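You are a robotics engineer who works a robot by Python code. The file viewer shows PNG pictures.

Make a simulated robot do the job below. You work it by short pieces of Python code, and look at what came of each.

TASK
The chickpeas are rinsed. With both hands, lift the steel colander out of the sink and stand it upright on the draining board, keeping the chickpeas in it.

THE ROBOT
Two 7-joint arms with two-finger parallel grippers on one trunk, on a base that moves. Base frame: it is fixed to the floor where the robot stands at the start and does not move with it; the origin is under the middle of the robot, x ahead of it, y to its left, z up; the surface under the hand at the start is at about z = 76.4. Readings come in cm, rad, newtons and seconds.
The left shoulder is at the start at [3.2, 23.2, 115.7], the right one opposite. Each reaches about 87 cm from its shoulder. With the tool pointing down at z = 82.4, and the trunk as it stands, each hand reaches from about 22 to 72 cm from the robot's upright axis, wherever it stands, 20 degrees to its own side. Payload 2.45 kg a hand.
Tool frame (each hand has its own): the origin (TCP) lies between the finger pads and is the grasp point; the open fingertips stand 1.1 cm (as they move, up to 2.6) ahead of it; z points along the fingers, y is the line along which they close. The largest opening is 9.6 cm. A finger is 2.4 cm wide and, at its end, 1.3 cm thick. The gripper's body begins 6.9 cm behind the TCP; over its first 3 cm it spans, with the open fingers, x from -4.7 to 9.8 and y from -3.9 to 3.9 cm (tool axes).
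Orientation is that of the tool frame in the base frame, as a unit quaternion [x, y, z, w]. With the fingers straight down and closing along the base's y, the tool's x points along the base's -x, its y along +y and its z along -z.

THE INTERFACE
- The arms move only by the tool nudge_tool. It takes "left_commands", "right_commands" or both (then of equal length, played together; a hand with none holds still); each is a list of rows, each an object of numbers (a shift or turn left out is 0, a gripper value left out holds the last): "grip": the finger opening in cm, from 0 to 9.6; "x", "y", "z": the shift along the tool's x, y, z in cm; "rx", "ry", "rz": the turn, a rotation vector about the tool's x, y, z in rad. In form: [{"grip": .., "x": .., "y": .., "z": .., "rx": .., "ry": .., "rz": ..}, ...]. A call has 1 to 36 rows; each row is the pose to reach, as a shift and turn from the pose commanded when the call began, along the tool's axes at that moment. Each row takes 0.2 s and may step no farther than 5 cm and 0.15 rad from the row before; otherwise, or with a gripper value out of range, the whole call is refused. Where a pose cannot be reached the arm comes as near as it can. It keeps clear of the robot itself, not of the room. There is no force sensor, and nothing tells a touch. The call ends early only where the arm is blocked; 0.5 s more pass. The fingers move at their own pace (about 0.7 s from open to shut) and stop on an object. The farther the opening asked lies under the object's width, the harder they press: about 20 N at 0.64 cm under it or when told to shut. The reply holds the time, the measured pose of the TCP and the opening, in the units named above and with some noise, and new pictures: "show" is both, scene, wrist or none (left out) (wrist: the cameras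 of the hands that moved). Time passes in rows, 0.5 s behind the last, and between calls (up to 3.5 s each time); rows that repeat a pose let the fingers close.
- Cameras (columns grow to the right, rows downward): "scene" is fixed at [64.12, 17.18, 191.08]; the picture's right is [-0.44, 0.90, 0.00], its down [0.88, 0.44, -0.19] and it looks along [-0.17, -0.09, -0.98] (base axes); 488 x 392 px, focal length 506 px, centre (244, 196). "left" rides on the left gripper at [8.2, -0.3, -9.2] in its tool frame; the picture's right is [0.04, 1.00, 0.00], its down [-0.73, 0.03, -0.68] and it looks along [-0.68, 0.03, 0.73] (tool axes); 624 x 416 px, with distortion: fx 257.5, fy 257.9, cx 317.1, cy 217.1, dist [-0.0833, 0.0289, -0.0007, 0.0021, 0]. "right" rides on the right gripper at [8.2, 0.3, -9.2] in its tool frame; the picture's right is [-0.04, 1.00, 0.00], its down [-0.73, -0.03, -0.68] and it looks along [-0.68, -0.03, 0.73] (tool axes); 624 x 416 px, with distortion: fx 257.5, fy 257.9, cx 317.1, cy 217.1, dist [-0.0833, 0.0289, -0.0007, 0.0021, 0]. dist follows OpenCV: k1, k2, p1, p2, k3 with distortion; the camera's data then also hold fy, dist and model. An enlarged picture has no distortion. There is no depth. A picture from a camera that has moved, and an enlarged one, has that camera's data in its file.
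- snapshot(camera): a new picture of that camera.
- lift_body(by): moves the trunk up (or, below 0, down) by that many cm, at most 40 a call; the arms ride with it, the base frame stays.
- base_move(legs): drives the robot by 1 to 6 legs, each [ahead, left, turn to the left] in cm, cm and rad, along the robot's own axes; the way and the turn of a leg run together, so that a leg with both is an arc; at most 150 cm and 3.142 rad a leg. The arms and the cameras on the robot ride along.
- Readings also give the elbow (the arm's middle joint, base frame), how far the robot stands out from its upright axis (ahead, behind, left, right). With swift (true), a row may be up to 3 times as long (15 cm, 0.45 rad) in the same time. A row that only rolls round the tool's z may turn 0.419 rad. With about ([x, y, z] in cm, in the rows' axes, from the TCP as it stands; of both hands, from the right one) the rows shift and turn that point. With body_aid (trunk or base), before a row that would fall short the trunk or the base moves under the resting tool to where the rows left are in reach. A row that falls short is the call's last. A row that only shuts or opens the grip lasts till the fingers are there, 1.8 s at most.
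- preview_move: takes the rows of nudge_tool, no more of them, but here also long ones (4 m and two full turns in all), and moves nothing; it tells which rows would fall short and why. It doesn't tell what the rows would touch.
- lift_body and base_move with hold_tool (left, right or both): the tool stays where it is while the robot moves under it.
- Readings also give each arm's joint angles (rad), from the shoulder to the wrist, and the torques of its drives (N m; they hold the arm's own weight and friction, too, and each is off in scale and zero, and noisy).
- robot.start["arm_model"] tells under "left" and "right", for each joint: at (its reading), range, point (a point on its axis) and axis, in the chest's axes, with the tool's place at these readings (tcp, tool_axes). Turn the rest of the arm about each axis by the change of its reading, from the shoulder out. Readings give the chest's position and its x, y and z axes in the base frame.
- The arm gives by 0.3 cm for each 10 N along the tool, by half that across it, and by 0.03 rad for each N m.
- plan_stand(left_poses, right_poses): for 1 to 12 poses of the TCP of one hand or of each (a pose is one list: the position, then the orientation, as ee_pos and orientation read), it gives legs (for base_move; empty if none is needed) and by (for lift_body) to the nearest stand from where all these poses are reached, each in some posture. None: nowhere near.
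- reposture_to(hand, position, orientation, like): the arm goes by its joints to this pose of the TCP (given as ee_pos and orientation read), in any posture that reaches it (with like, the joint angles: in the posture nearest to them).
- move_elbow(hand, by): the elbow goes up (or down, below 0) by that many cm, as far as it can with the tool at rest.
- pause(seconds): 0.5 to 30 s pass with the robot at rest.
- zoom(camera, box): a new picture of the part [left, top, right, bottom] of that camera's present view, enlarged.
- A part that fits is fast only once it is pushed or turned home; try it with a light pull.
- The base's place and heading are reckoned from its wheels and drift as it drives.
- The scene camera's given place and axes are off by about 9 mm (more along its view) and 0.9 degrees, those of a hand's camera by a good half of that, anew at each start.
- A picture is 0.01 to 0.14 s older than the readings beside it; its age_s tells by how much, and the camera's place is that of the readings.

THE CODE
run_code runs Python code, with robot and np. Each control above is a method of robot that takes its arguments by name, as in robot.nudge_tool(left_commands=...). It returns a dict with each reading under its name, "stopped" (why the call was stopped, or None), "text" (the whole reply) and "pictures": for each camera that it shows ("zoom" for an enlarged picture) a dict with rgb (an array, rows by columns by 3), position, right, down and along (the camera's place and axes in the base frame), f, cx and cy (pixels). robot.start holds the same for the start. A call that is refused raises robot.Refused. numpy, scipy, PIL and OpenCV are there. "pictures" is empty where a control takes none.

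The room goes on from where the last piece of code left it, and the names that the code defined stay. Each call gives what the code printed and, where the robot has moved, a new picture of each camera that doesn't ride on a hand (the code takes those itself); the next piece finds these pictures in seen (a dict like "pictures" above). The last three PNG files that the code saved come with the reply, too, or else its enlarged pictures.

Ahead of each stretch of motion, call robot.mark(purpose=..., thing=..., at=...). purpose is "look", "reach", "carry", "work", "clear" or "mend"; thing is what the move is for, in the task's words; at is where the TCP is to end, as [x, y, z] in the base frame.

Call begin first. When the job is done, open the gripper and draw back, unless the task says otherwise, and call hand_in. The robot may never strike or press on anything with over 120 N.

Request:
begin()

```text
The code runs in /workdir/runs/start0.
t: 0.0
left_ee_pos: [42.08, 33.69, 116.3]
left_orientation: [-0.001, 1.0, -0.001, 0.0]
left_opening: 9.59
left_joint angles: [-0.368, 2.206, 0.712, 1.827, 2.169, -1.592, 0.62]
left_joint torques: [12.09, 8.17, 7.84, -3.91, 0.03, 0.04, -0.06]
left_elbow: [14.3, 49.75, 134.94]
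right_ee_pos: [49.83, -8.21, 121.13]
right_orientation: [-0.001, 1.0, -0.001, -0.002]
right_opening: 9.6
right_joint angles: [2.04, 0.372, -1.401, 1.363, -1.239, 1.946, -2.053]
right_joint torques: [19.81, -0.4, 6.7, -3.74, -0.21, 0.12, -0.09]
right_elbow: [33.45, -32.93, 129.56]
trunk travel left (down, up): [-32.5, 24.2]
robot x, y, heading: [0.29, 0.17, -0.001]
stands out: [54.9, 27.6, 58.1, 40.1]
chest position: [1.53, 0.24, 115.7]
chest axes: [[0.9982, -0.0001, -0.0605], [0.0, 1.0, -0.0016], [0.0605, 0.0016, 0.9982]]
at 0 s; pictures: scene
```

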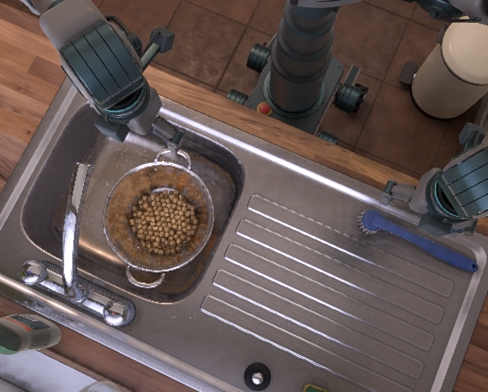

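```python
import numpy as np, json
from PIL import Image
print(robot.start.keys())
print(robot.start['arm_model'])
s=robot.start['pictures']['scene']
print({k:v for k,v in s.items() if k!='rgb'})
def save(p,n,sc=1):
    im=Image.fromarray(p['rgb'])
    if sc!=1: im=im.resize((int(im.width*sc),int(im.height*sc)),Image.LANCZOS)
    im.save(n)
save(s,'scene.png',2.5)
L=robot.snapshot(camera='left'); R=robot.snapshot(camera='right')
l0=L['pictures']['left']; r0=R['pictures']['right']
save(l0,'l.png',1.6); save(r0,'r.png',1.6)
print({k:v for k,v in l0.items() if k!='rgb'})
print({k:v for k,v in r0.items() if k!='rgb'})
```

```text
dict_keys(['stopped', 'text', 't', 'left_ee_pos', 'left_orientation', 'left_opening', 'left_joint angles', 'left_joint torques', 'left_elbow', 'right_ee_pos', 'right_orientation', 'right_opening', 'right_joint angles', 'right_joint torques', 'right_elbow', 'trunk travel left (down, up)', 'robot x, y, heading', 'stands out', 'chest position', 'chest axes', 'pictures', 'arm_model'])
{'left': {'at': [-0.36757, 2.2061, 0.71175, 1.82823, 2.16927, -1.59261, 0.61977], 'range': [[-1.15192, 2.96706], [-0.40143, 2.56563], [-2.56563, 2.56563], [0.03491, 2.51327], [-2.86234, 2.86234], [-2.00713, 2.00713], [-3.00197, 3.00197]], 'point': [[1.53, 15.96, 0.13], [1.53, 23.06, 0.14], [3.71, 31.33, 5.87], [11.5, 49.47, 19.89], [21.04, 45.66, 22.44], [38.52, 33.17, 24.0], [38.87, 33.18, 18.51]], 'axis': [[0.0001, -1.0, -0.0016], [0.9346, 0.0007, -0.3557], [-0.211, -0.804, -0.5559], [0.3936, 0.4506, -0.8012], [-0.8115, 0.5798, -0.0726], [-0.5785, -0.8147, -0.0392], [-0.0642, -0.0025, 0.9979]], 'slides': [False, False, False, False, False, False, False], 'tcp': [39.85, 33.22, 3.38], 'tool_axes': [[-0.9979, -0.0012, -0.0642], [-0.0014, 1.0, 0.0024], [0.0642, 0.0025, -0.9979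]]}, 'right': {'at': [2.03994, 0.37158, -1.4008, 1.3624, -1.23936, 1.94604, -2.05303], 'range': [[-1.15192, 2.96706], [-0.40143, 2.56563], [-2.56563, 2.56563], [0.03491, 2.51327], [-2.86234, 2.86234], [-2.00713, 2.00713], [-3.00197, 3.00197]], 'point': [[1.54, -16.32, 0.08], [1.54, -23.42, 0.07], [10.08, -27.17, 4.43], [30.74, -33.11, 15.58], [37.19, -26.43, 20.65], [45.98, -8.71, 29.18], [46.32, -8.69, 23.69]], 'axis': [[0.0001, -1.0, -0.0016], [0.4556, 0.0015, -0.8902], [0.8295, -0.3637, 0.4239], [-0.5037, -0.159, 0.8491], [0.4078, 0.8227, 0.3959], [-0.884, 0.4643, -0.0543], [0.0632, 0.0036, -0.998]], 'slides': [False, False, False, False, False, False, False], 'tcp': [47.28, -8.63, 8.56], 'tool_axes': [[-0.998, 0.0007, -0.0632], [0.0004, 1.0, 0.0036], [0.0632, 0.0036, -0.998]]}}
{'position': array([ 64.12,  17.18, 191.08]), 'right': array([-0.4436,  0.8962,  0.    ]), 'down': array([ 0.8795,  0.4353, -0.1925]), 'along': array([-0.1725, -0.0854, -0.9813]), 'f': 505.7, 'cx': 244.0, 'cy': 196.0, 'age_s': 0.038}
{'position': array([ 33.94,  33.34, 125.44]), 'right': array([-0.0419,  0.9991, -0.0013]), 'down': array([0.7339, 0.0316, 0.6785]), 'along': array([ 0.6779,  0.0275, -0.7345]), 'f': 257.5, 'cx': 317.1, 'cy': 217.1, 'fy': 257.9, 'dist': array([-0.0833,  0.0289, -0.0007,  0.0021,  0.    ]), 'model': 'radial', 'age_s': 0.017}
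{'position': array([ 41.56,  -7.99, 130.35]), 'right': array([ 3.970e-02,  9.992e-01, -3.000e-04]), 'down': array([ 0.7349, -0.029 ,  0.6775]), 'along': array([ 0.677 , -0.0271, -0.7355]), 'f': 257.5, 'cx': 317.1, 'cy': 217.1, 'fy': 257.9, 'dist': array([-0.0833,  0.0289, -0.0007,  0.0021,  0.    ]), 'model': 'radial', 'age_s': 0.043}
at 0 s; pictures: scene.png, l.png, r.png
```

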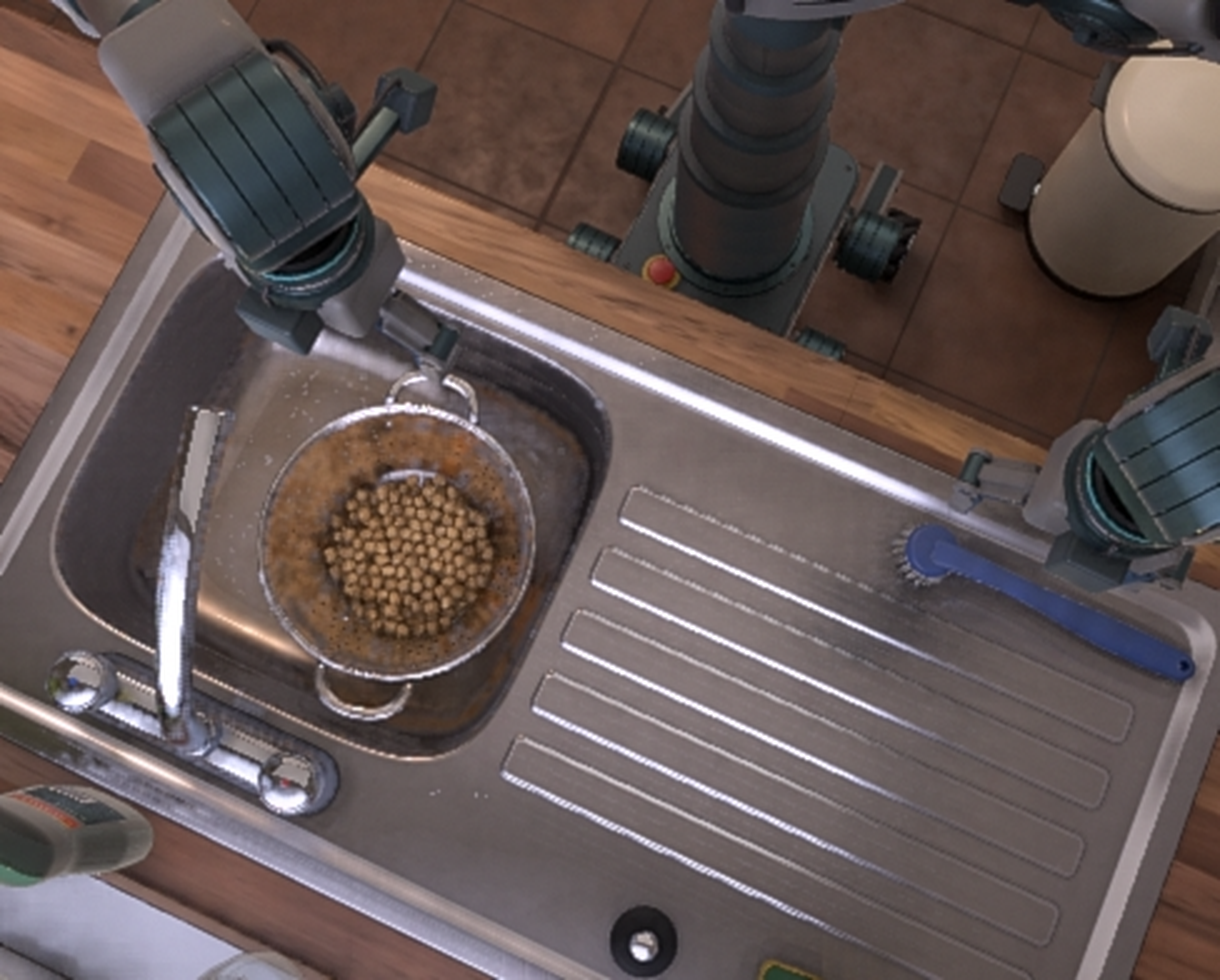

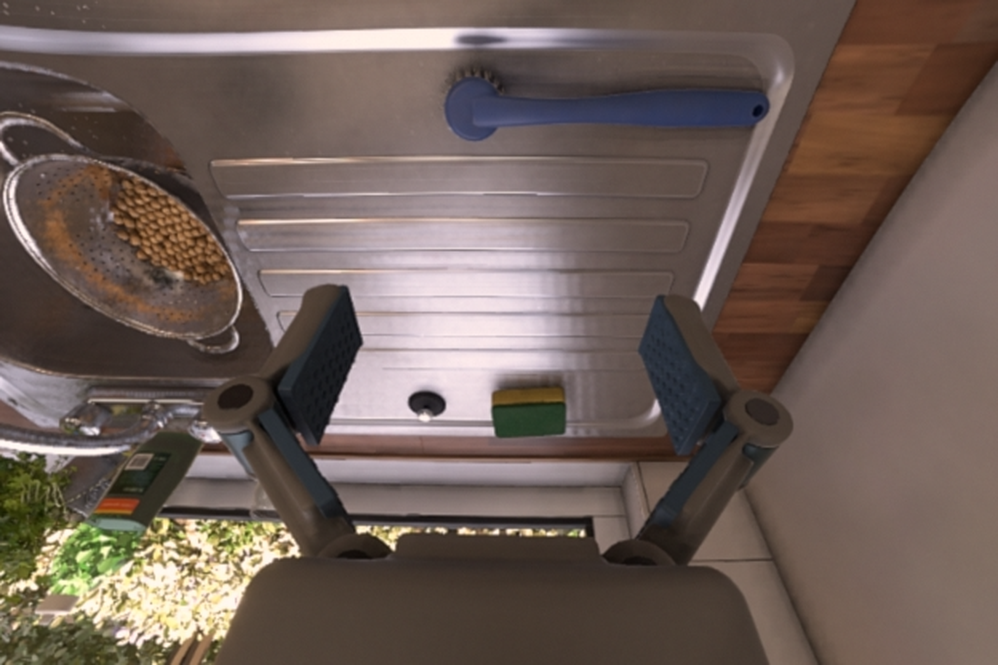

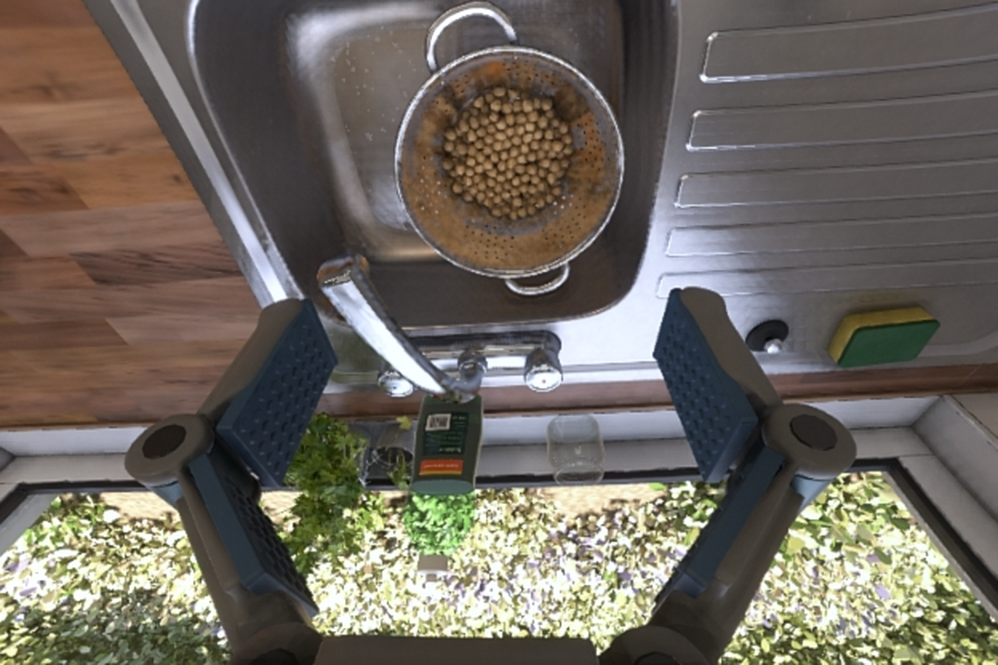

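```python
z1=robot.zoom(camera='scene',box=[90,135,230,300])['pictures']['zoom']
z2=robot.zoom(camera='right',box=[230,0,410,200])['pictures']['zoom']
z3=robot.zoom(camera='left',box=[0,50,180,240])['pictures']['zoom']
for z in (z1,z2,z3): print(z['rgb'].shape,{k:v for k,v in z.items() if k!='rgb'})
save(z1,'z1.png');save(z2,'z2.png');save(z3,'z3.png')
```

```text
(392, 488, 3) {'position': array([ 64.12,  17.18, 191.08]), 'right': array([-0.4436,  0.8962,  0.    ]), 'down': array([ 0.8795,  0.4353, -0.1925]), 'along': array([-0.1725, -0.0854, -0.9813]), 'f': 1201.4, 'cx': 443.6, 'cy': 144.9, 'age_s': 0.038}
(414, 624, 3) {'position': array([ 41.56,  -7.99, 130.35]), 'right': array([ 3.970e-02,  9.992e-01, -3.000e-04]), 'down': array([ 0.7349, -0.029 ,  0.6775]), 'along': array([ 0.677 , -0.0271, -0.7355]), 'f': 503.8, 'cx': 307.2, 'cy': 447.2, 'age_s': 0.043}
(414, 624, 3) {'position': array([ 33.94,  33.34, 125.44]), 'right': array([-0.0419,  0.9991, -0.0013]), 'down': array([0.7339, 0.0316, 0.6785]), 'along': array([ 0.6779,  0.0275, -0.7345]), 'f': 526.2, 'cx': 712.4, 'cy': 363.2, 'age_s': 0.017}
at 0 s; pictures: z1.png, z2.png, z3.png
```

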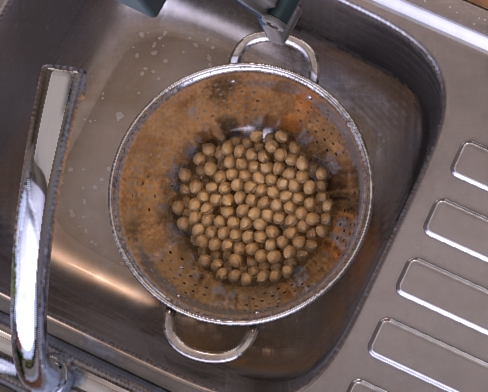

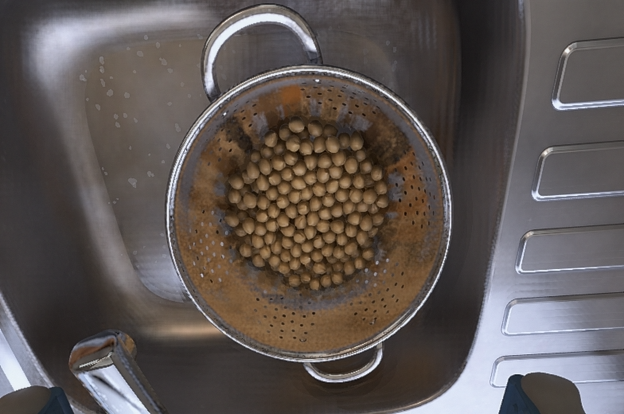

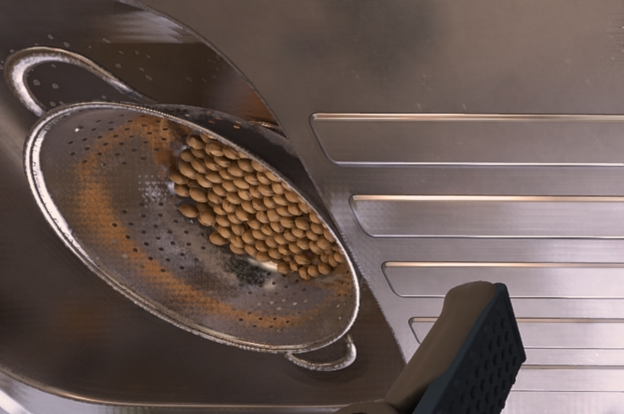

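```python
from PIL import ImageDraw
def grid(p,n,sc=2,step=50,pts=None):
    im=Image.fromarray(p['rgb']).resize((p['rgb'].shape[1]*sc,p['rgb'].shape[0]*sc),Image.LANCZOS)
    d=ImageDraw.Draw(im)
    if step:
        for x in range(0,p['rgb'].shape[1],step):
            for y in range(0,p['rgb'].shape[0],step):
                d.line([x*sc-3,y*sc,x*sc+3,y*sc],fill=(0,255,0)); d.line([x*sc,y*sc-3,x*sc,y*sc+3],fill=(0,255,0))
            d.text((x*sc+2,2),str(x),fill=(0,255,0))
        for y in range(0,p['rgb'].shape[0],step): d.text((2,y*sc+2),str(y),fill=(0,255,0))
    if pts is not None:
        for u,v in pts:
            u=(u+.5)*sc; v=(v+.5)*sc
            d.ellipse([u-1.5,v-1.5,u+1.5,v+1.5],fill=(255,0,0))
    im.save(n)
grid(z1,'z1.png');grid(z2,'z2.png');grid(z3,'z3.png')
```

```text
at 0 s; pictures: z1.png, z2.png, z3.png
```

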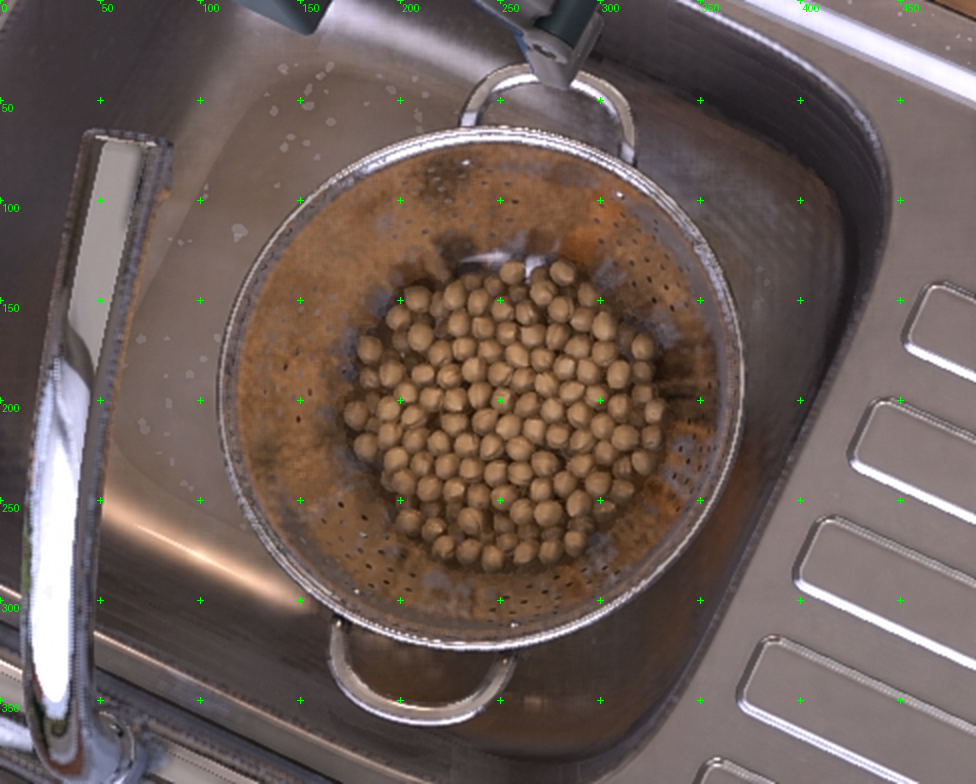

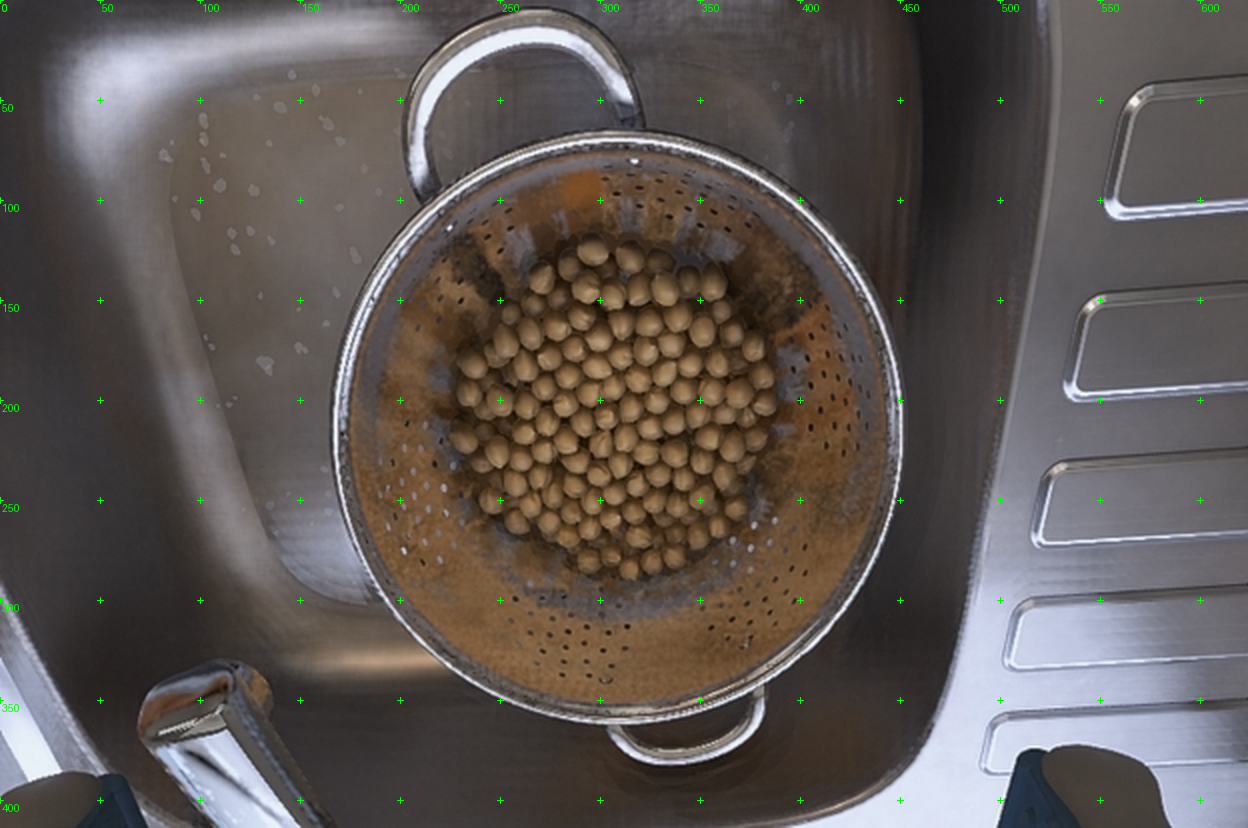

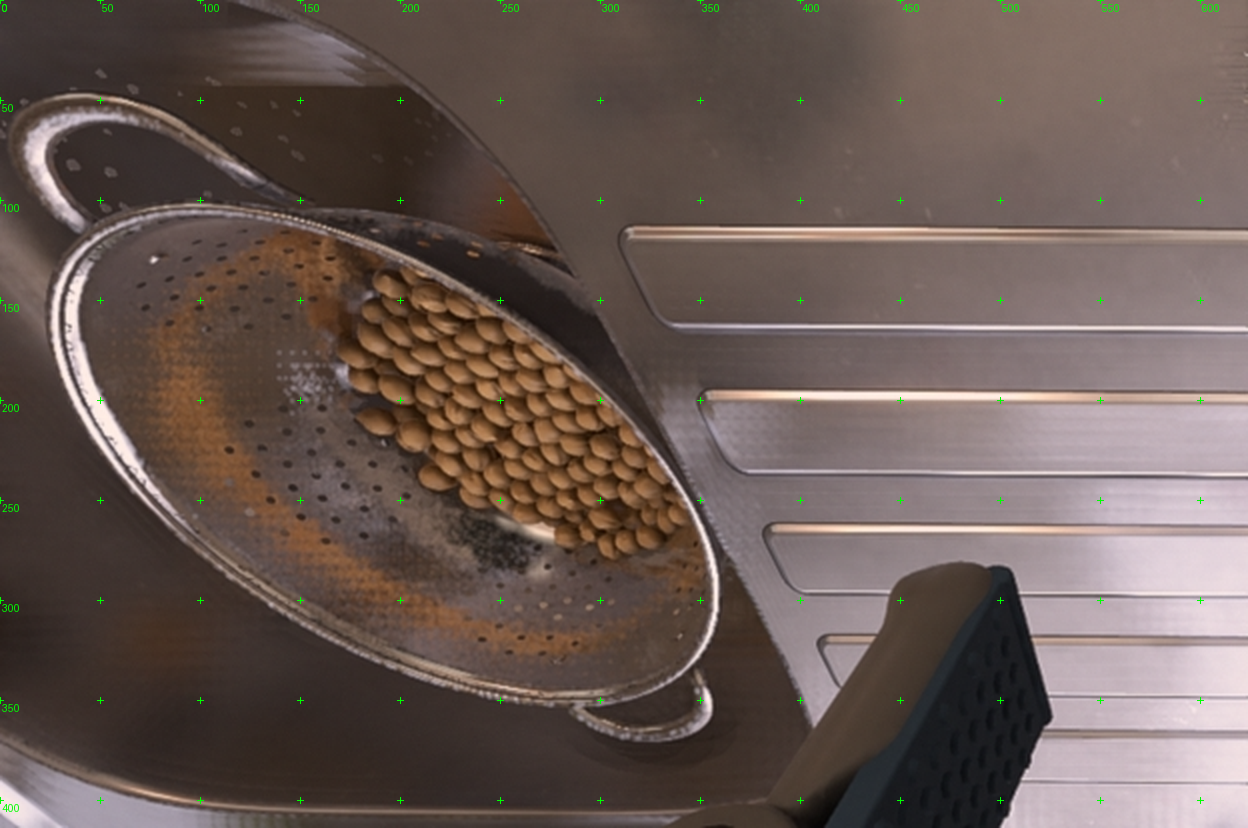

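```python
import cv2
from scipy.optimize import least_squares
from scipy.spatial.transform import Rotation as Rot
def ray(p,u,v):
    if 'dist' in p and p.get('dist') is not None:
        K=np.array([[p['f'],0,p['cx']],[0,p.get('fy',p['f']),p['cy']],[0,0,1]])
        x,y=cv2.undistortPoints(np.array([[[u,v]]],float),K,np.array(p['dist']))[0,0]
    else:
        x=(u-p['cx'])/p['f']; y=(v-p['cy'])/p.get('fy',p['f'])
    d=np.array(p['along'])+x*np.array(p['right'])+y*np.array(p['down'])
    return np.array(p['position']),d/np.linalg.norm(d)
def proj(p,P):
    P=np.atleast_2d(P)-np.array(p['position'])
    c=np.stack([P@p['right'],P@p['down'],P@p['along']],1)
    if 'dist' in p and p.get('dist') is not None:
        K=np.array([[p['f'],0,p['cx']],[0,p.get('fy',p['f']),p['cy']],[0,0,1]])
        return cv2.projectPoints(c,np.zeros(3),np.zeros(3),K,np.array(p['dist']))[0][:,0]
    return np.stack([p['f']*c[:,0]/c[:,2]+p['cx'],p.get('fy',p['f'])*c[:,1]/c[:,2]+p['cy']],1)
def onz(p,u,v,z):
    o,d=ray(p,u,v); return o+d*(z-o[2])/d[2]
def tri(*obs):
    A=np.zeros((3,3));b=np.zeros(3);rs=[]
    for p,u,v in obs:
        o,d=ray(p,u,v);M=np.eye(3)-np.outer(d,d);A+=M;b+=M@o;rs.append((o,M))
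    P=np.linalg.solve(A,b)
    return P.round(2),[round(float(np.linalg.norm(M@(P-o))),2) for o,M in rs]
h=lambda L:[(u/2-.5,v/2-.5) for u,v in L]
rim={0:(z1,h([(218,390),(500,126),(745,385),(470,650),(300,207),(640,167),(700,233),(690,540),(277,567),(600,617),(238,290)])),
1:(z2,h([(332,430),(620,130),(903,420),(620,724),(400,235),(800,197),(850,600),(400,620),(500,157)])),
2:(z3,h([(48,320),(210,203),(718,590),(560,705),(300,622),(150,513),(450,268),(600,385)]))}
def fit(keys):
    def f(x):
        r=[]
        for k in keys:
            p,L=rim[k]
            for u,v in L:
                P=onz(p,u,v,x[2]); r.append(np.hypot(P[0]-x[0],P[1]-x[1])-x[3])
        return r
    o=least_squares(f,[50,-8,75,12]); return o.x.round(2),np.round(o.fun,2)
for k in ([0,1,2],[1,2],[0,1],[0,2]): print(k,*fit(k))
def H(p,u,v): return (p,u/2-.5,v/2-.5)
print('near spark1',tri(H(z1,467,162),H(z2,450,228),H(z3,155,260)))
print('near handle root -y',tri(H(z1,470,122),H(z2,425,197),H(z3,88,228)))
print('near handle root +y',tri(H(z1,628,158),H(z2,630,126),H(z3,290,203)))
print('far root -y',tri(H(z1,340,622),H(z2,617,727),H(z3,580,712)))
print('far root +y',tri(H(z1,508,653),H(z2,758,690),H(z3,697,672)))
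print('rib1 corner',tri(H(z1,940,284),H(z2,1140,87),H(z3,625,230)))
print('rib1 corner b',tri(H(z1,905,340),H(z2,1110,215),H(z3,668,328)))
print('rib3 corner b',tri(H(z1,795,585),H(z2,1035,543),H(z3,797,595)))
print('rib4 corner a',tri(H(z1,775,637),H(z2,1025,599),H(z3,822,640)))
print('spout tip',tri(H(z1,125,135),H(z2,185,690)))
```

```text
[0, 1, 2] [57.55 -7.12 87.4  11.64] [-1.25 -0.37  0.98  0.36 -1.29  0.5   0.63  0.98 -0.41  0.77 -1.23  1.57
  0.3  -1.24  0.37  1.18 -0.49 -1.04  1.46  0.76 -0.6  -0.84 -0.22  0.19
  0.   -0.01 -0.43 -0.65]
[1, 2] [58.22 -8.5  86.32 11.95] [ 0.28  0.53  0.14 -0.02  0.46  0.45  0.    0.11  0.51 -0.79 -0.84  0.02
  0.22 -0.15 -0.21 -0.28 -0.44]
[0, 1] [57.63 -7.3  85.59 12.04] [-1.34 -0.32  0.66 -0.11 -1.22  0.44  0.48  0.54 -0.73  0.29 -1.22  1.4
 -0.21 -1.09  1.05  0.74 -0.82 -0.48  1.7   0.25]
[0, 2] [57.42 -5.79 88.55 11.27] [ 0.04  0.07  0.16  0.28 -0.09  0.33  0.15  0.2   0.35  0.24  0.11 -0.13
 -0.2  -0.51 -0.38 -0.24  0.05  0.02 -0.43]
near spark1 (array([ 48.92, -13.19,  85.03]), [1.33, 1.41, 0.71])
near handle root -y (array([ 47.55, -13.71,  86.04]), [1.43, 1.47, 0.68])
near handle root +y (array([46.06, -6.34, 85.68]), [1.32, 1.35, 1.13])
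far root -y (array([70.05, -7.7 , 86.39]), [1.22, 1.37, 0.73])
far root +y (array([67.92, -0.74, 86.13]), [1.29, 1.3, 0.16])
rib1 corner (array([45.33,  9.11, 90.4 ]), [1.17, 0.98, 0.75])
rib1 corner b (array([48.41,  9.03, 90.59]), [1.05, 0.87, 0.63])
rib3 corner b (array([59.6 ,  9.36, 90.36]), [1.15, 0.87, 0.53])
rib4 corner a (array([61.95,  9.55, 90.38]), [1.2, 0.9, 0.49])
spout tip (array([ 56.06, -19.42, 105.34]), [1.26, 1.26])
at 0 s; pictures: none, as the robot has not moved
```

```python
t1=robot.zoom(camera='scene',box=[0,150,190,340])['pictures']['zoom']
t2=robot.zoom(camera='right',box=[180,140,420,300])['pictures']['zoom']
t3=robot.zoom(camera='left',box=[0,180,200,340])['pictures']['zoom']
grid(t1,'z1.png');grid(t2,'z2.png');grid(t3,'z3.png')
```

```text
at 0 s; pictures: z1.png, z2.png, z3.png
```

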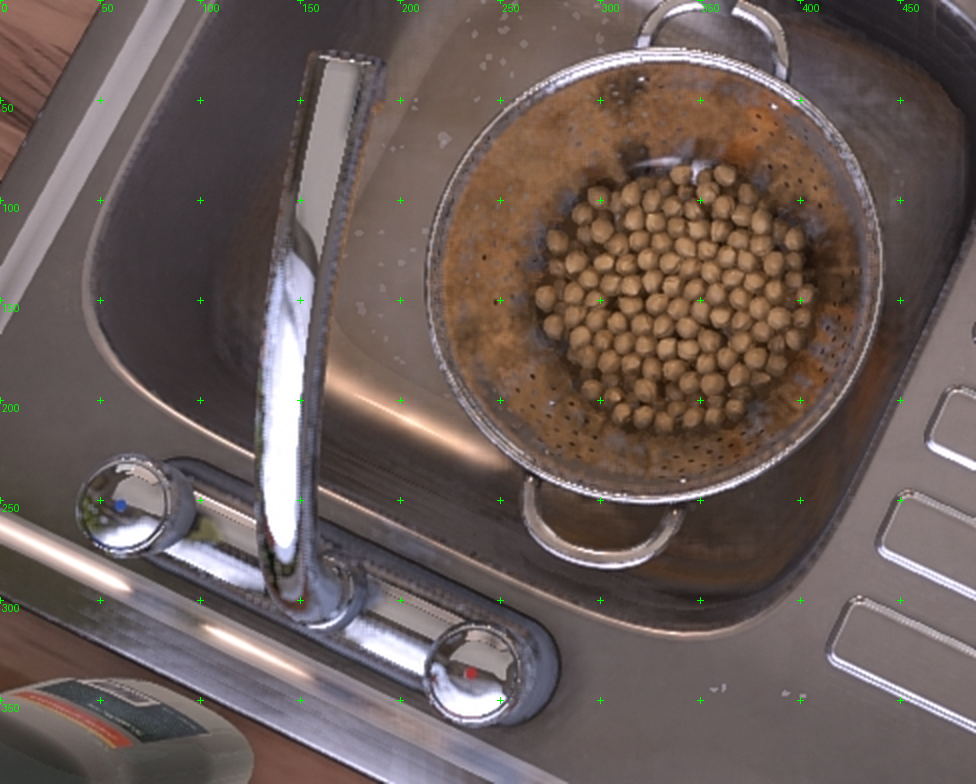

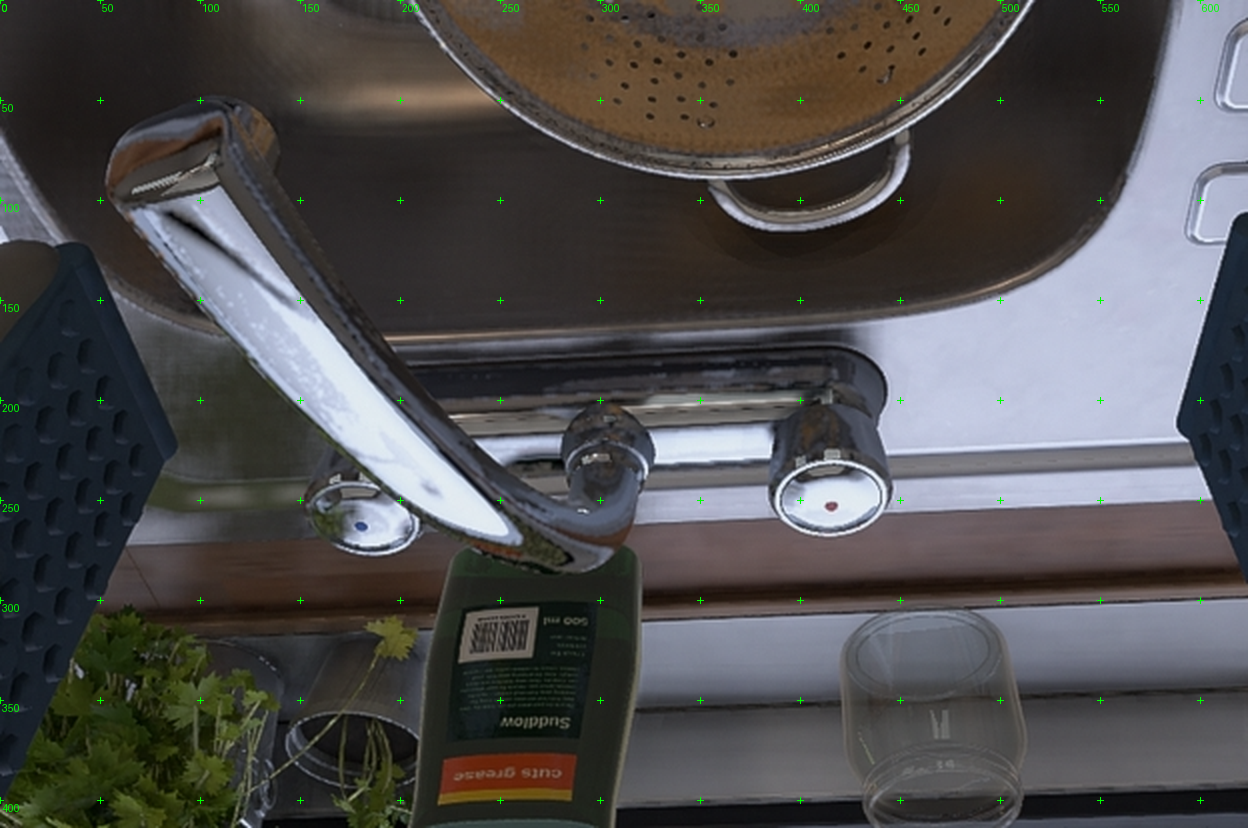

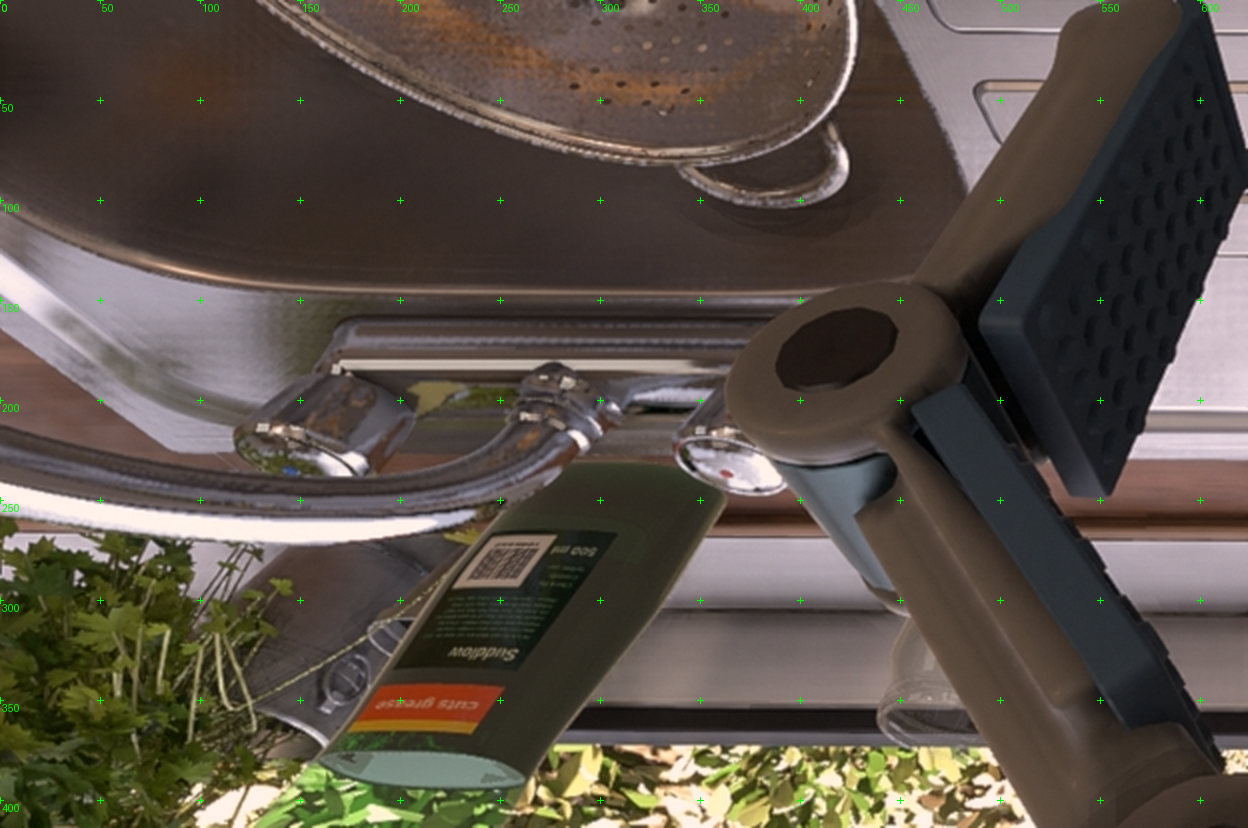

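```python
def Sx(u,v): return (s,u/2.5-.5,v/2.5-.5)
def Lx(u,v): return (l0,u/1.6-.5,v/1.6-.5)
def Rx(u,v): return (r0,u/1.6-.5,v/1.6-.5)
cam={id(s):0,id(z1):0,id(t1):0,id(r0):1,id(z2):1,id(t2):1,id(l0):2,id(z3):2,id(t3):2}
tr={
'spark':[H(z1,467,162),H(z2,450,228),H(z3,155,260)],
'spark2':[H(z1,620,195),H(z2,634,161)],
'drop1':[H(z1,363,535),H(z2,606,679)],
'drop2':[H(z1,514,625),H(z2,746,643),H(z3,680,636)],
'red':[H(t1,471,674),H(t2,831,506),H(t3,727,473)],
'blue':[H(t1,120,506),H(t2,361,526),H(t3,291,471)],
'r1a':[H(z1,935,284),H(z2,1135,90),H(z3,622,232)],
'r1b':[H(z1,905,340),H(z2,1110,215),H(z3,668,328)],
'r2a':[H(z1,880,400),H(z2,1090,295),H(z3,702,394)],
'r2b':[H(z1,851,462),H(z2,1067,397),H(z3,742,473)],
'r3b':[H(z1,796,580),H(z2,1035,543),H(z3,797,595)],
'r4a':[H(z1,770,638),H(z2,1022,601),H(z3,820,640)],
'plug':[Sx(644,945),Rx(773,346),Lx(425,415)],
'brushhole':[Sx(1184,665),Lx(758,109)],
}
names=list(tr)
def adj(p,x):
    c=cam[id(p)]; q=dict(p); Rm=Rot.from_rotvec(x[c*6+3:c*6+6]).as_matrix()
    q['position']=np.array(p['position'])+x[c*6:c*6+3]
    for k in ('right','down','along'): q[k]=Rm@np.array(p[k])
    return q
sig=np.array([.6,.6,1,.01,.01,.01]+[.3,.3,.3,.005,.005,.005]*2)
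def f(x):
    r=list(x[:18]/sig)
    for i,n in enumerate(names):
        P=x[18+3*i:21+3*i]
        for p,u,v in tr[n]:
            o,d=ray(adj(p,x),u,v); e=(P-o)-d*((P-o)@d); r+=list(e/0.12)
    c=x[-4:]
    for k in rim:
        p,Ls=rim[k]; q=adj(p,x)
        for u,v in Ls:
            P=onz(q,u,v,c[2]); r.append((np.hypot(P[0]-c[0],P[1]-c[1])-c[3])/0.15)
    return np.array(r)
x0=np.concatenate([np.zeros(18)]+[tri(*tr[n])[0] for n in names]+[[58,-8,86,12]])
o=least_squares(f,x0,loss='soft_l1'); X=o.x
print(X[:18].reshape(3,6).round(3),'rim',X[-4:].round(2),np.sqrt(np.mean(o.fun**2)))
for i,n in enumerate(names): print(n,X[18+3*i:21+3*i].round(2))
A=lambda t:(adj(t[0],X),t[1],t[2])
T=lambda *o:tri(*[A(t) for t in o])
Z=lambda t,z:onz(*A(t),z).round(2)
print('near root -y',T(H(z1,470,122),H(z2,425,197),H(z3,88,228)))
print('near root +y',T(H(z1,628,158),H(z2,630,126),H(z3,290,203)))
print('far root -y',T(H(z1,340,622),H(z2,617,727),H(z3,580,712)))
print('far root +y',T(H(z1,508,653),H(z2,758,690),H(z3,697,672)))
print('spout tip top -y',T(H(t1,312,55),H(t2,108,195)),'+y',T(H(t1,375,65),H(t2,222,160)))
zb=X[18+3*6+2]
print('board',zb)
for n,t in dict(far1=H(t1,400,525),far2=H(t1,600,612),farcorner=H(t1,760,625),side1=H(t1,850,480),side2=H(t1,950,270),near1=Sx(450,305),near2=Sx(560,355),edge1=Sx(370,165),edge2=Sx(620,268),edge3=Sx(1040,437),brushhead=Sx(925,555),brushhead2=Sx(915,590),plug=Sx(644,940),ribend1=Sx(1132,705),ribend5=Sx(1035,975),rib5=Sx(505,778),sponge=Sx(760,965),leftwall=Sx(55,545)).items(): print(n,Z(t,zb))
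```

```text
[[ 0.084 -0.761  0.146 -0.015 -0.002 -0.   ]
 [ 0.514  0.178 -0.845 -0.     0.002  0.001]
 [-0.777 -0.036  0.616 -0.003 -0.002 -0.006]] rim [57.65 -8.36 87.32 11.63] 0.5569853800825794
spark [ 48.88 -14.25  85.18]
spark2 [47.12 -7.35 84.93]
drop1 [65.79 -9.25 89.12]
drop2 [66.4  -2.44 85.11]
red [77.86 -4.93 96.49]
blue [ 78.47 -22.83  96.43]
r1a [45.42  7.8  90.5 ]
r1b [48.42  7.87 90.71]
r2a [50.92  7.95 90.45]
r2b [54.02  8.05 90.49]
r3b [59.46  8.19 90.64]
r4a [62.    8.26 90.5 ]
plug [76.77 23.78 92.52]
brushhole [39.56 52.4  91.56]
near root -y (array([ 47.52, -14.76,  86.17]), [0.23, 0.26, 0.1])
near root +y (array([46.04, -7.39, 85.88]), [0.5, 0.1, 0.53])
far root -y (array([69.96, -8.74, 86.65]), [0.46, 0.09, 0.54])
far root +y (array([67.83, -1.81, 86.38]), [0.29, 0.37, 0.26])
spout tip top -y (array([ 57.1 , -21.41, 106.09]), [0.1, 0.1]) +y (array([ 56.32, -18.74, 106.1 ]), [0.07, 0.07])
board 90.49762922755349
far1 [ 74.14 -12.7   90.5 ]
far2 [73.47 -2.14 90.5 ]
farcorner [70.64  4.95 90.5 ]
side1 [62.69  5.67 90.5 ]
side2 [51.46  5.4  90.5 ]
near1 [ 38.35 -13.03  90.5 ]
near2 [38.2  -2.76 90.5 ]
edge1 [ 30.18 -25.12  90.5 ]
edge2 [29.15 -1.66 90.5 ]
edge3 [27.2  35.58 90.5 ]
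brushhead [40.25 31.08 90.5 ]
brushhead2 [43.19 31.49 90.5 ]
plug [76.69 23.81 90.5 ]
ribend1 [43.99 50.28 90.5 ]
ribend5 [65.86 51.21 90.5 ]
rib5 [70.72  8.86 90.5 ]
sponge [74.41 32.43 90.5 ]
leftwall [ 70.55 -32.33  90.5 ]
at 0 s; pictures: none, as the robot has not moved
```

```python
tr.pop('drop1'); names=list(tr)
x0=np.concatenate([np.zeros(18)]+[tri(*tr[n])[0] for n in names]+[[58,-8,86,12]])
o=least_squares(f,x0,loss='soft_l1'); X=o.x
print(X[:18].reshape(3,6).round(3),'rim',X[-4:].round(2),np.sqrt(np.mean(o.fun**2)))
for i,n in enumerate(names): print(n,X[18+3*i:21+3*i].round(2))
print('wall',Z(Lx(775,388),90.5),Z(Lx(995,62),90.5))
print('sink left side',[Z(H(z1,*q),90.5) for q in [(888,200),(830,390),(740,590),(660,745),(600,778)]])
from scipy.spatial.transform import Slerp
def grasp_R(th,side,lean_t,lean_o):
    # th: direction of tool y in the base; side +1: outward is +y tool
    y=np.array([np.cos(th),np.sin(th),0]); z=np.array([0,0,-1.]); x=np.cross(y,z)
    R0=Rot.from_matrix(np.stack([x,y,z],1))
    R1=R0*Rot.from_rotvec([side*lean_o,0,0])*Rot.from_rotvec([0,-lean_t,0])
    return R1
TH=np.radians(52)
RL=grasp_R(TH,1,np.radians(7),np.radians(9)); RR=grasp_R(TH,-1,np.radians(13),np.radians(9))
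print(RL.as_matrix().round(2)); print(RR.as_matrix().round(2))
C=X[-4:-1].copy(); u=np.array([np.cos(TH),np.sin(TH),0])
GL=C+11.3*u; GR=C-11.3*u
cmd={'left':(np.array(L['left_ee_pos']),Rot.from_quat(L['left_orientation'])),'right':(np.array(L['right_ee_pos']),Rot.from_quat(L['right_orientation']))}
def rows(hand,poses,grips=None):
    p0,R0=cmd[hand]; out=[]
    for i,(p,Rr) in enumerate(poses):
        d=R0.inv().apply(p-p0); r=(R0.inv()*Rr).as_rotvec()
        row=dict(x=float(d[0]),y=float(d[1]),z=float(d[2]),rx=float(r[0]),ry=float(r[1]),rz=float(r[2]))
        if grips is not None: row['grip']=float(grips[i])
        out.append(row)
    return out
zl=RL.apply([0,0,1]); zr=RR.apply([0,0,1])
D=np.array([58,24,0])-C*[1,1,0]
offs=[np.array(a) for a in ([0,0,0],[-1,2.5,10],[-1,7,17.5],D+[0,0,17.5],D+[0,0,14])]
pl=[(GL-9*zl,RL)]+[(GL+a,RL) for a in offs]+[(GL+offs[-1]-10*zl,RL)]
pr=[(GR-9*zr,RR)]+[(GR+a,RR) for a in offs]+[(GR+offs[-1]-10*zr,RR)]
print(GL,GR)
print(robot.preview_move(left_commands=rows('left',pl),right_commands=rows('right',pr))['text'])
sa=adj(s,X)
zz=robot.zoom(camera='scene',box=[20,0,220,170])['pictures']['zoom']; cam[id(zz)]=0
p0,R0=cmd['right']
pts=[p0+R0.apply(a) for a in ([0,0,0],[8.2,0.3,-9.2],[0,4.8,1.1],[0,6.1,1.1],[-4.7,3.9,-6.9],[-4.7,-3.9,-6.9],[9.8,3.9,-6.9],[9.8,-3.9,-6.9],[0,0,-20.7])]
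print(proj(adj(zz,X),np.array(pts)).round(0)*2)
grid(zz,'z1.png',pts=proj(adj(zz,X),np.array(pts)))
zz2=robot.zoom(camera='scene',box=[368,110,488,250])['pictures']['zoom']; cam[id(zz2)]=0
p0,R0=cmd['left']
pts=[p0+R0.apply(a) for a in ([0,0,0],[8.2,0.3,-9.2],[0,-4.8,1.1],[0,-6.1,1.1],[-4.7,3.9,-6.9],[-4.7,-3.9,-6.9],[9.8,3.9,-6.9],[9.8,-3.9,-6.9],[0,0,-20.7])]
grid(zz2,'z2.png',pts=proj(adj(zz2,X),np.array(pts)))
```

```text
[[ 0.083 -0.763  0.171 -0.015 -0.002 -0.   ]
 [ 0.514  0.18  -0.878 -0.     0.002  0.001]
 [-0.774 -0.037  0.604 -0.003 -0.001 -0.006]] rim [57.66 -8.37 87.3  11.63] 0.5635808659091719
spark [ 48.89 -14.25  85.16]
spark2 [47.13 -7.35 84.93]
drop2 [66.41 -2.45 85.07]
red [77.88 -4.94 96.46]
blue [ 78.49 -22.85  96.4 ]
r1a [45.42  7.79 90.47]
r1b [48.43  7.86 90.69]
r2a [50.93  7.95 90.42]
r2b [54.03  8.05 90.46]
r3b [59.47  8.18 90.61]
r4a [62.01  8.26 90.47]
plug [76.79 23.79 92.48]
brushhole [39.56 52.42 91.52]
wall [71.87 70.02 90.5 ] [36.17 68.86 90.5 ]
sink left side [array([43.11,  4.4 , 90.5 ]), array([51.62,  5.87, 90.5 ]), array([60.84,  6.28, 90.5 ]), array([67.97,  6.21, 90.5 ]), array([70.25,  4.6 , 90.5 ])]
[[-0.79  0.61  0.  ]
 [ 0.6   0.78 -0.2 ]
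 [-0.12 -0.16 -0.98]]
[[-0.75  0.61  0.27]
 [ 0.63  0.78 -0.02]
 [-0.22  0.16 -0.96]]
Traceback (most recent call last):
  File "code7", line 21, in <module>
    cmd={'left':(np.array(L['left_ee_pos']),Rot.from_quat(L['left_orientation'])),'right':(np.array(L['right_ee_pos']),Rot.from_quat(L['right_orientation']))}
                          ~^^^^^^^^^^^^^^^
KeyError: 'left_ee_pos'
at 0 s; pictures: none, as the robot has not moved
```

```python
S0=robot.start
cmd={k:(np.array(S0[k+'_ee_pos']),Rot.from_quat(S0[k+'_orientation'])) for k in ('left','right')}
def rows(hand,poses,grips=None):
    p0,R0=cmd[hand]; out=[]
    for i,(p,Rr) in enumerate(poses):
        d=R0.inv().apply(p-p0); r=(R0.inv()*Rr).as_rotvec()
        row=dict(x=float(d[0]),y=float(d[1]),z=float(d[2]),rx=float(r[0]),ry=float(r[1]),rz=float(r[2]))
        if grips is not None: row['grip']=float(grips[i])
        out.append(row)
    return out
zl=RL.apply([0,0,1]); zr=RR.apply([0,0,1])
D=np.array([58,24,0])-C*[1,1,0]
offs=[np.array(a) for a in ([0,0,0],[-1,2.5,10],[-1,7,17.5],D+[0,0,17.5],D+[0,0,14])]
pl=[(GL-9*zl,RL)]+[(GL+a,RL) for a in offs]+[(GL+offs[-1]-10*zl,RL)]
pr=[(GR-9*zr,RR)]+[(GR+a,RR) for a in offs]+[(GR+offs[-1]-10*zr,RR)]
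print(GL,GR)
pv=robot.preview_move(left_commands=rows('left',pl),right_commands=rows('right',pr)); print(pv)
zz=robot.zoom(camera='scene',box=[20,0,220,170])['pictures']['zoom']; cam[id(zz)]=0
p0,R0=cmd['right']
pts=[p0+R0.apply(a) for a in ([0,0,0],[8.2,0.3,-9.2],[0,4.8,1.1],[0,6.1,1.1],[-4.7,3.9,-6.9],[-4.7,-3.9,-6.9],[9.8,3.9,-6.9],[9.8,-3.9,-6.9],[0,0,-20.7])]
print(proj(adj(zz,X),np.array(pts)).round(0)*2)
grid(zz,'z1.png',pts=proj(adj(zz,X),np.array(pts)))
zz2=robot.zoom(camera='scene',box=[368,110,488,250])['pictures']['zoom']; cam[id(zz2)]=0
p0,R0=cmd['left']
pts=[p0+R0.apply(a) for a in ([0,0,0],[8.2,0.3,-9.2],[0,-4.8,1.1],[0,-6.1,1.1],[-4.7,3.9,-6.9],[-4.7,-3.9,-6.9],[9.8,3.9,-6.9],[9.8,-3.9,-6.9],[0,0,-20.7])]
grid(zz2,'z2.png',pts=proj(adj(zz2,X),np.array(pts)))
```

```text
[64.61662281  0.53197623 87.2954291 ] [ 50.70267347 -17.27706681  87.2954291 ]
{'stopped': None, 'text': 'left hand would fall short: row 1, 2, 3, 4, 5, 6, 7 (row 1: joint 1, 2 at its end (1 is at the shoulder); short by 17.8 cm and 0.279 rad; another posture of the arm reaches the last pose; with body_aid the robot looks for a place from which the rows are in reach)', 'left hand would fall short': 'row 1, 2, 3, 4, 5, 6, 7 (row 1: joint 1, 2 at its end (1 is at the shoulder); short by 17.8 cm and 0.279 rad; another posture of the arm reaches the last pose; with body_aid the robot looks for a place from which the rows are in reach)', 'pictures': {}}
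[[594. 604.]
 [672. 254.]
 [734. 678.]
 [770. 696.]
 [584. 726.]
 [344. 612.]
 [820. 296.]
 [586. 188.]
 [404. 314.]]
at 0 s; pictures: scene, z1.png, z2.png
```

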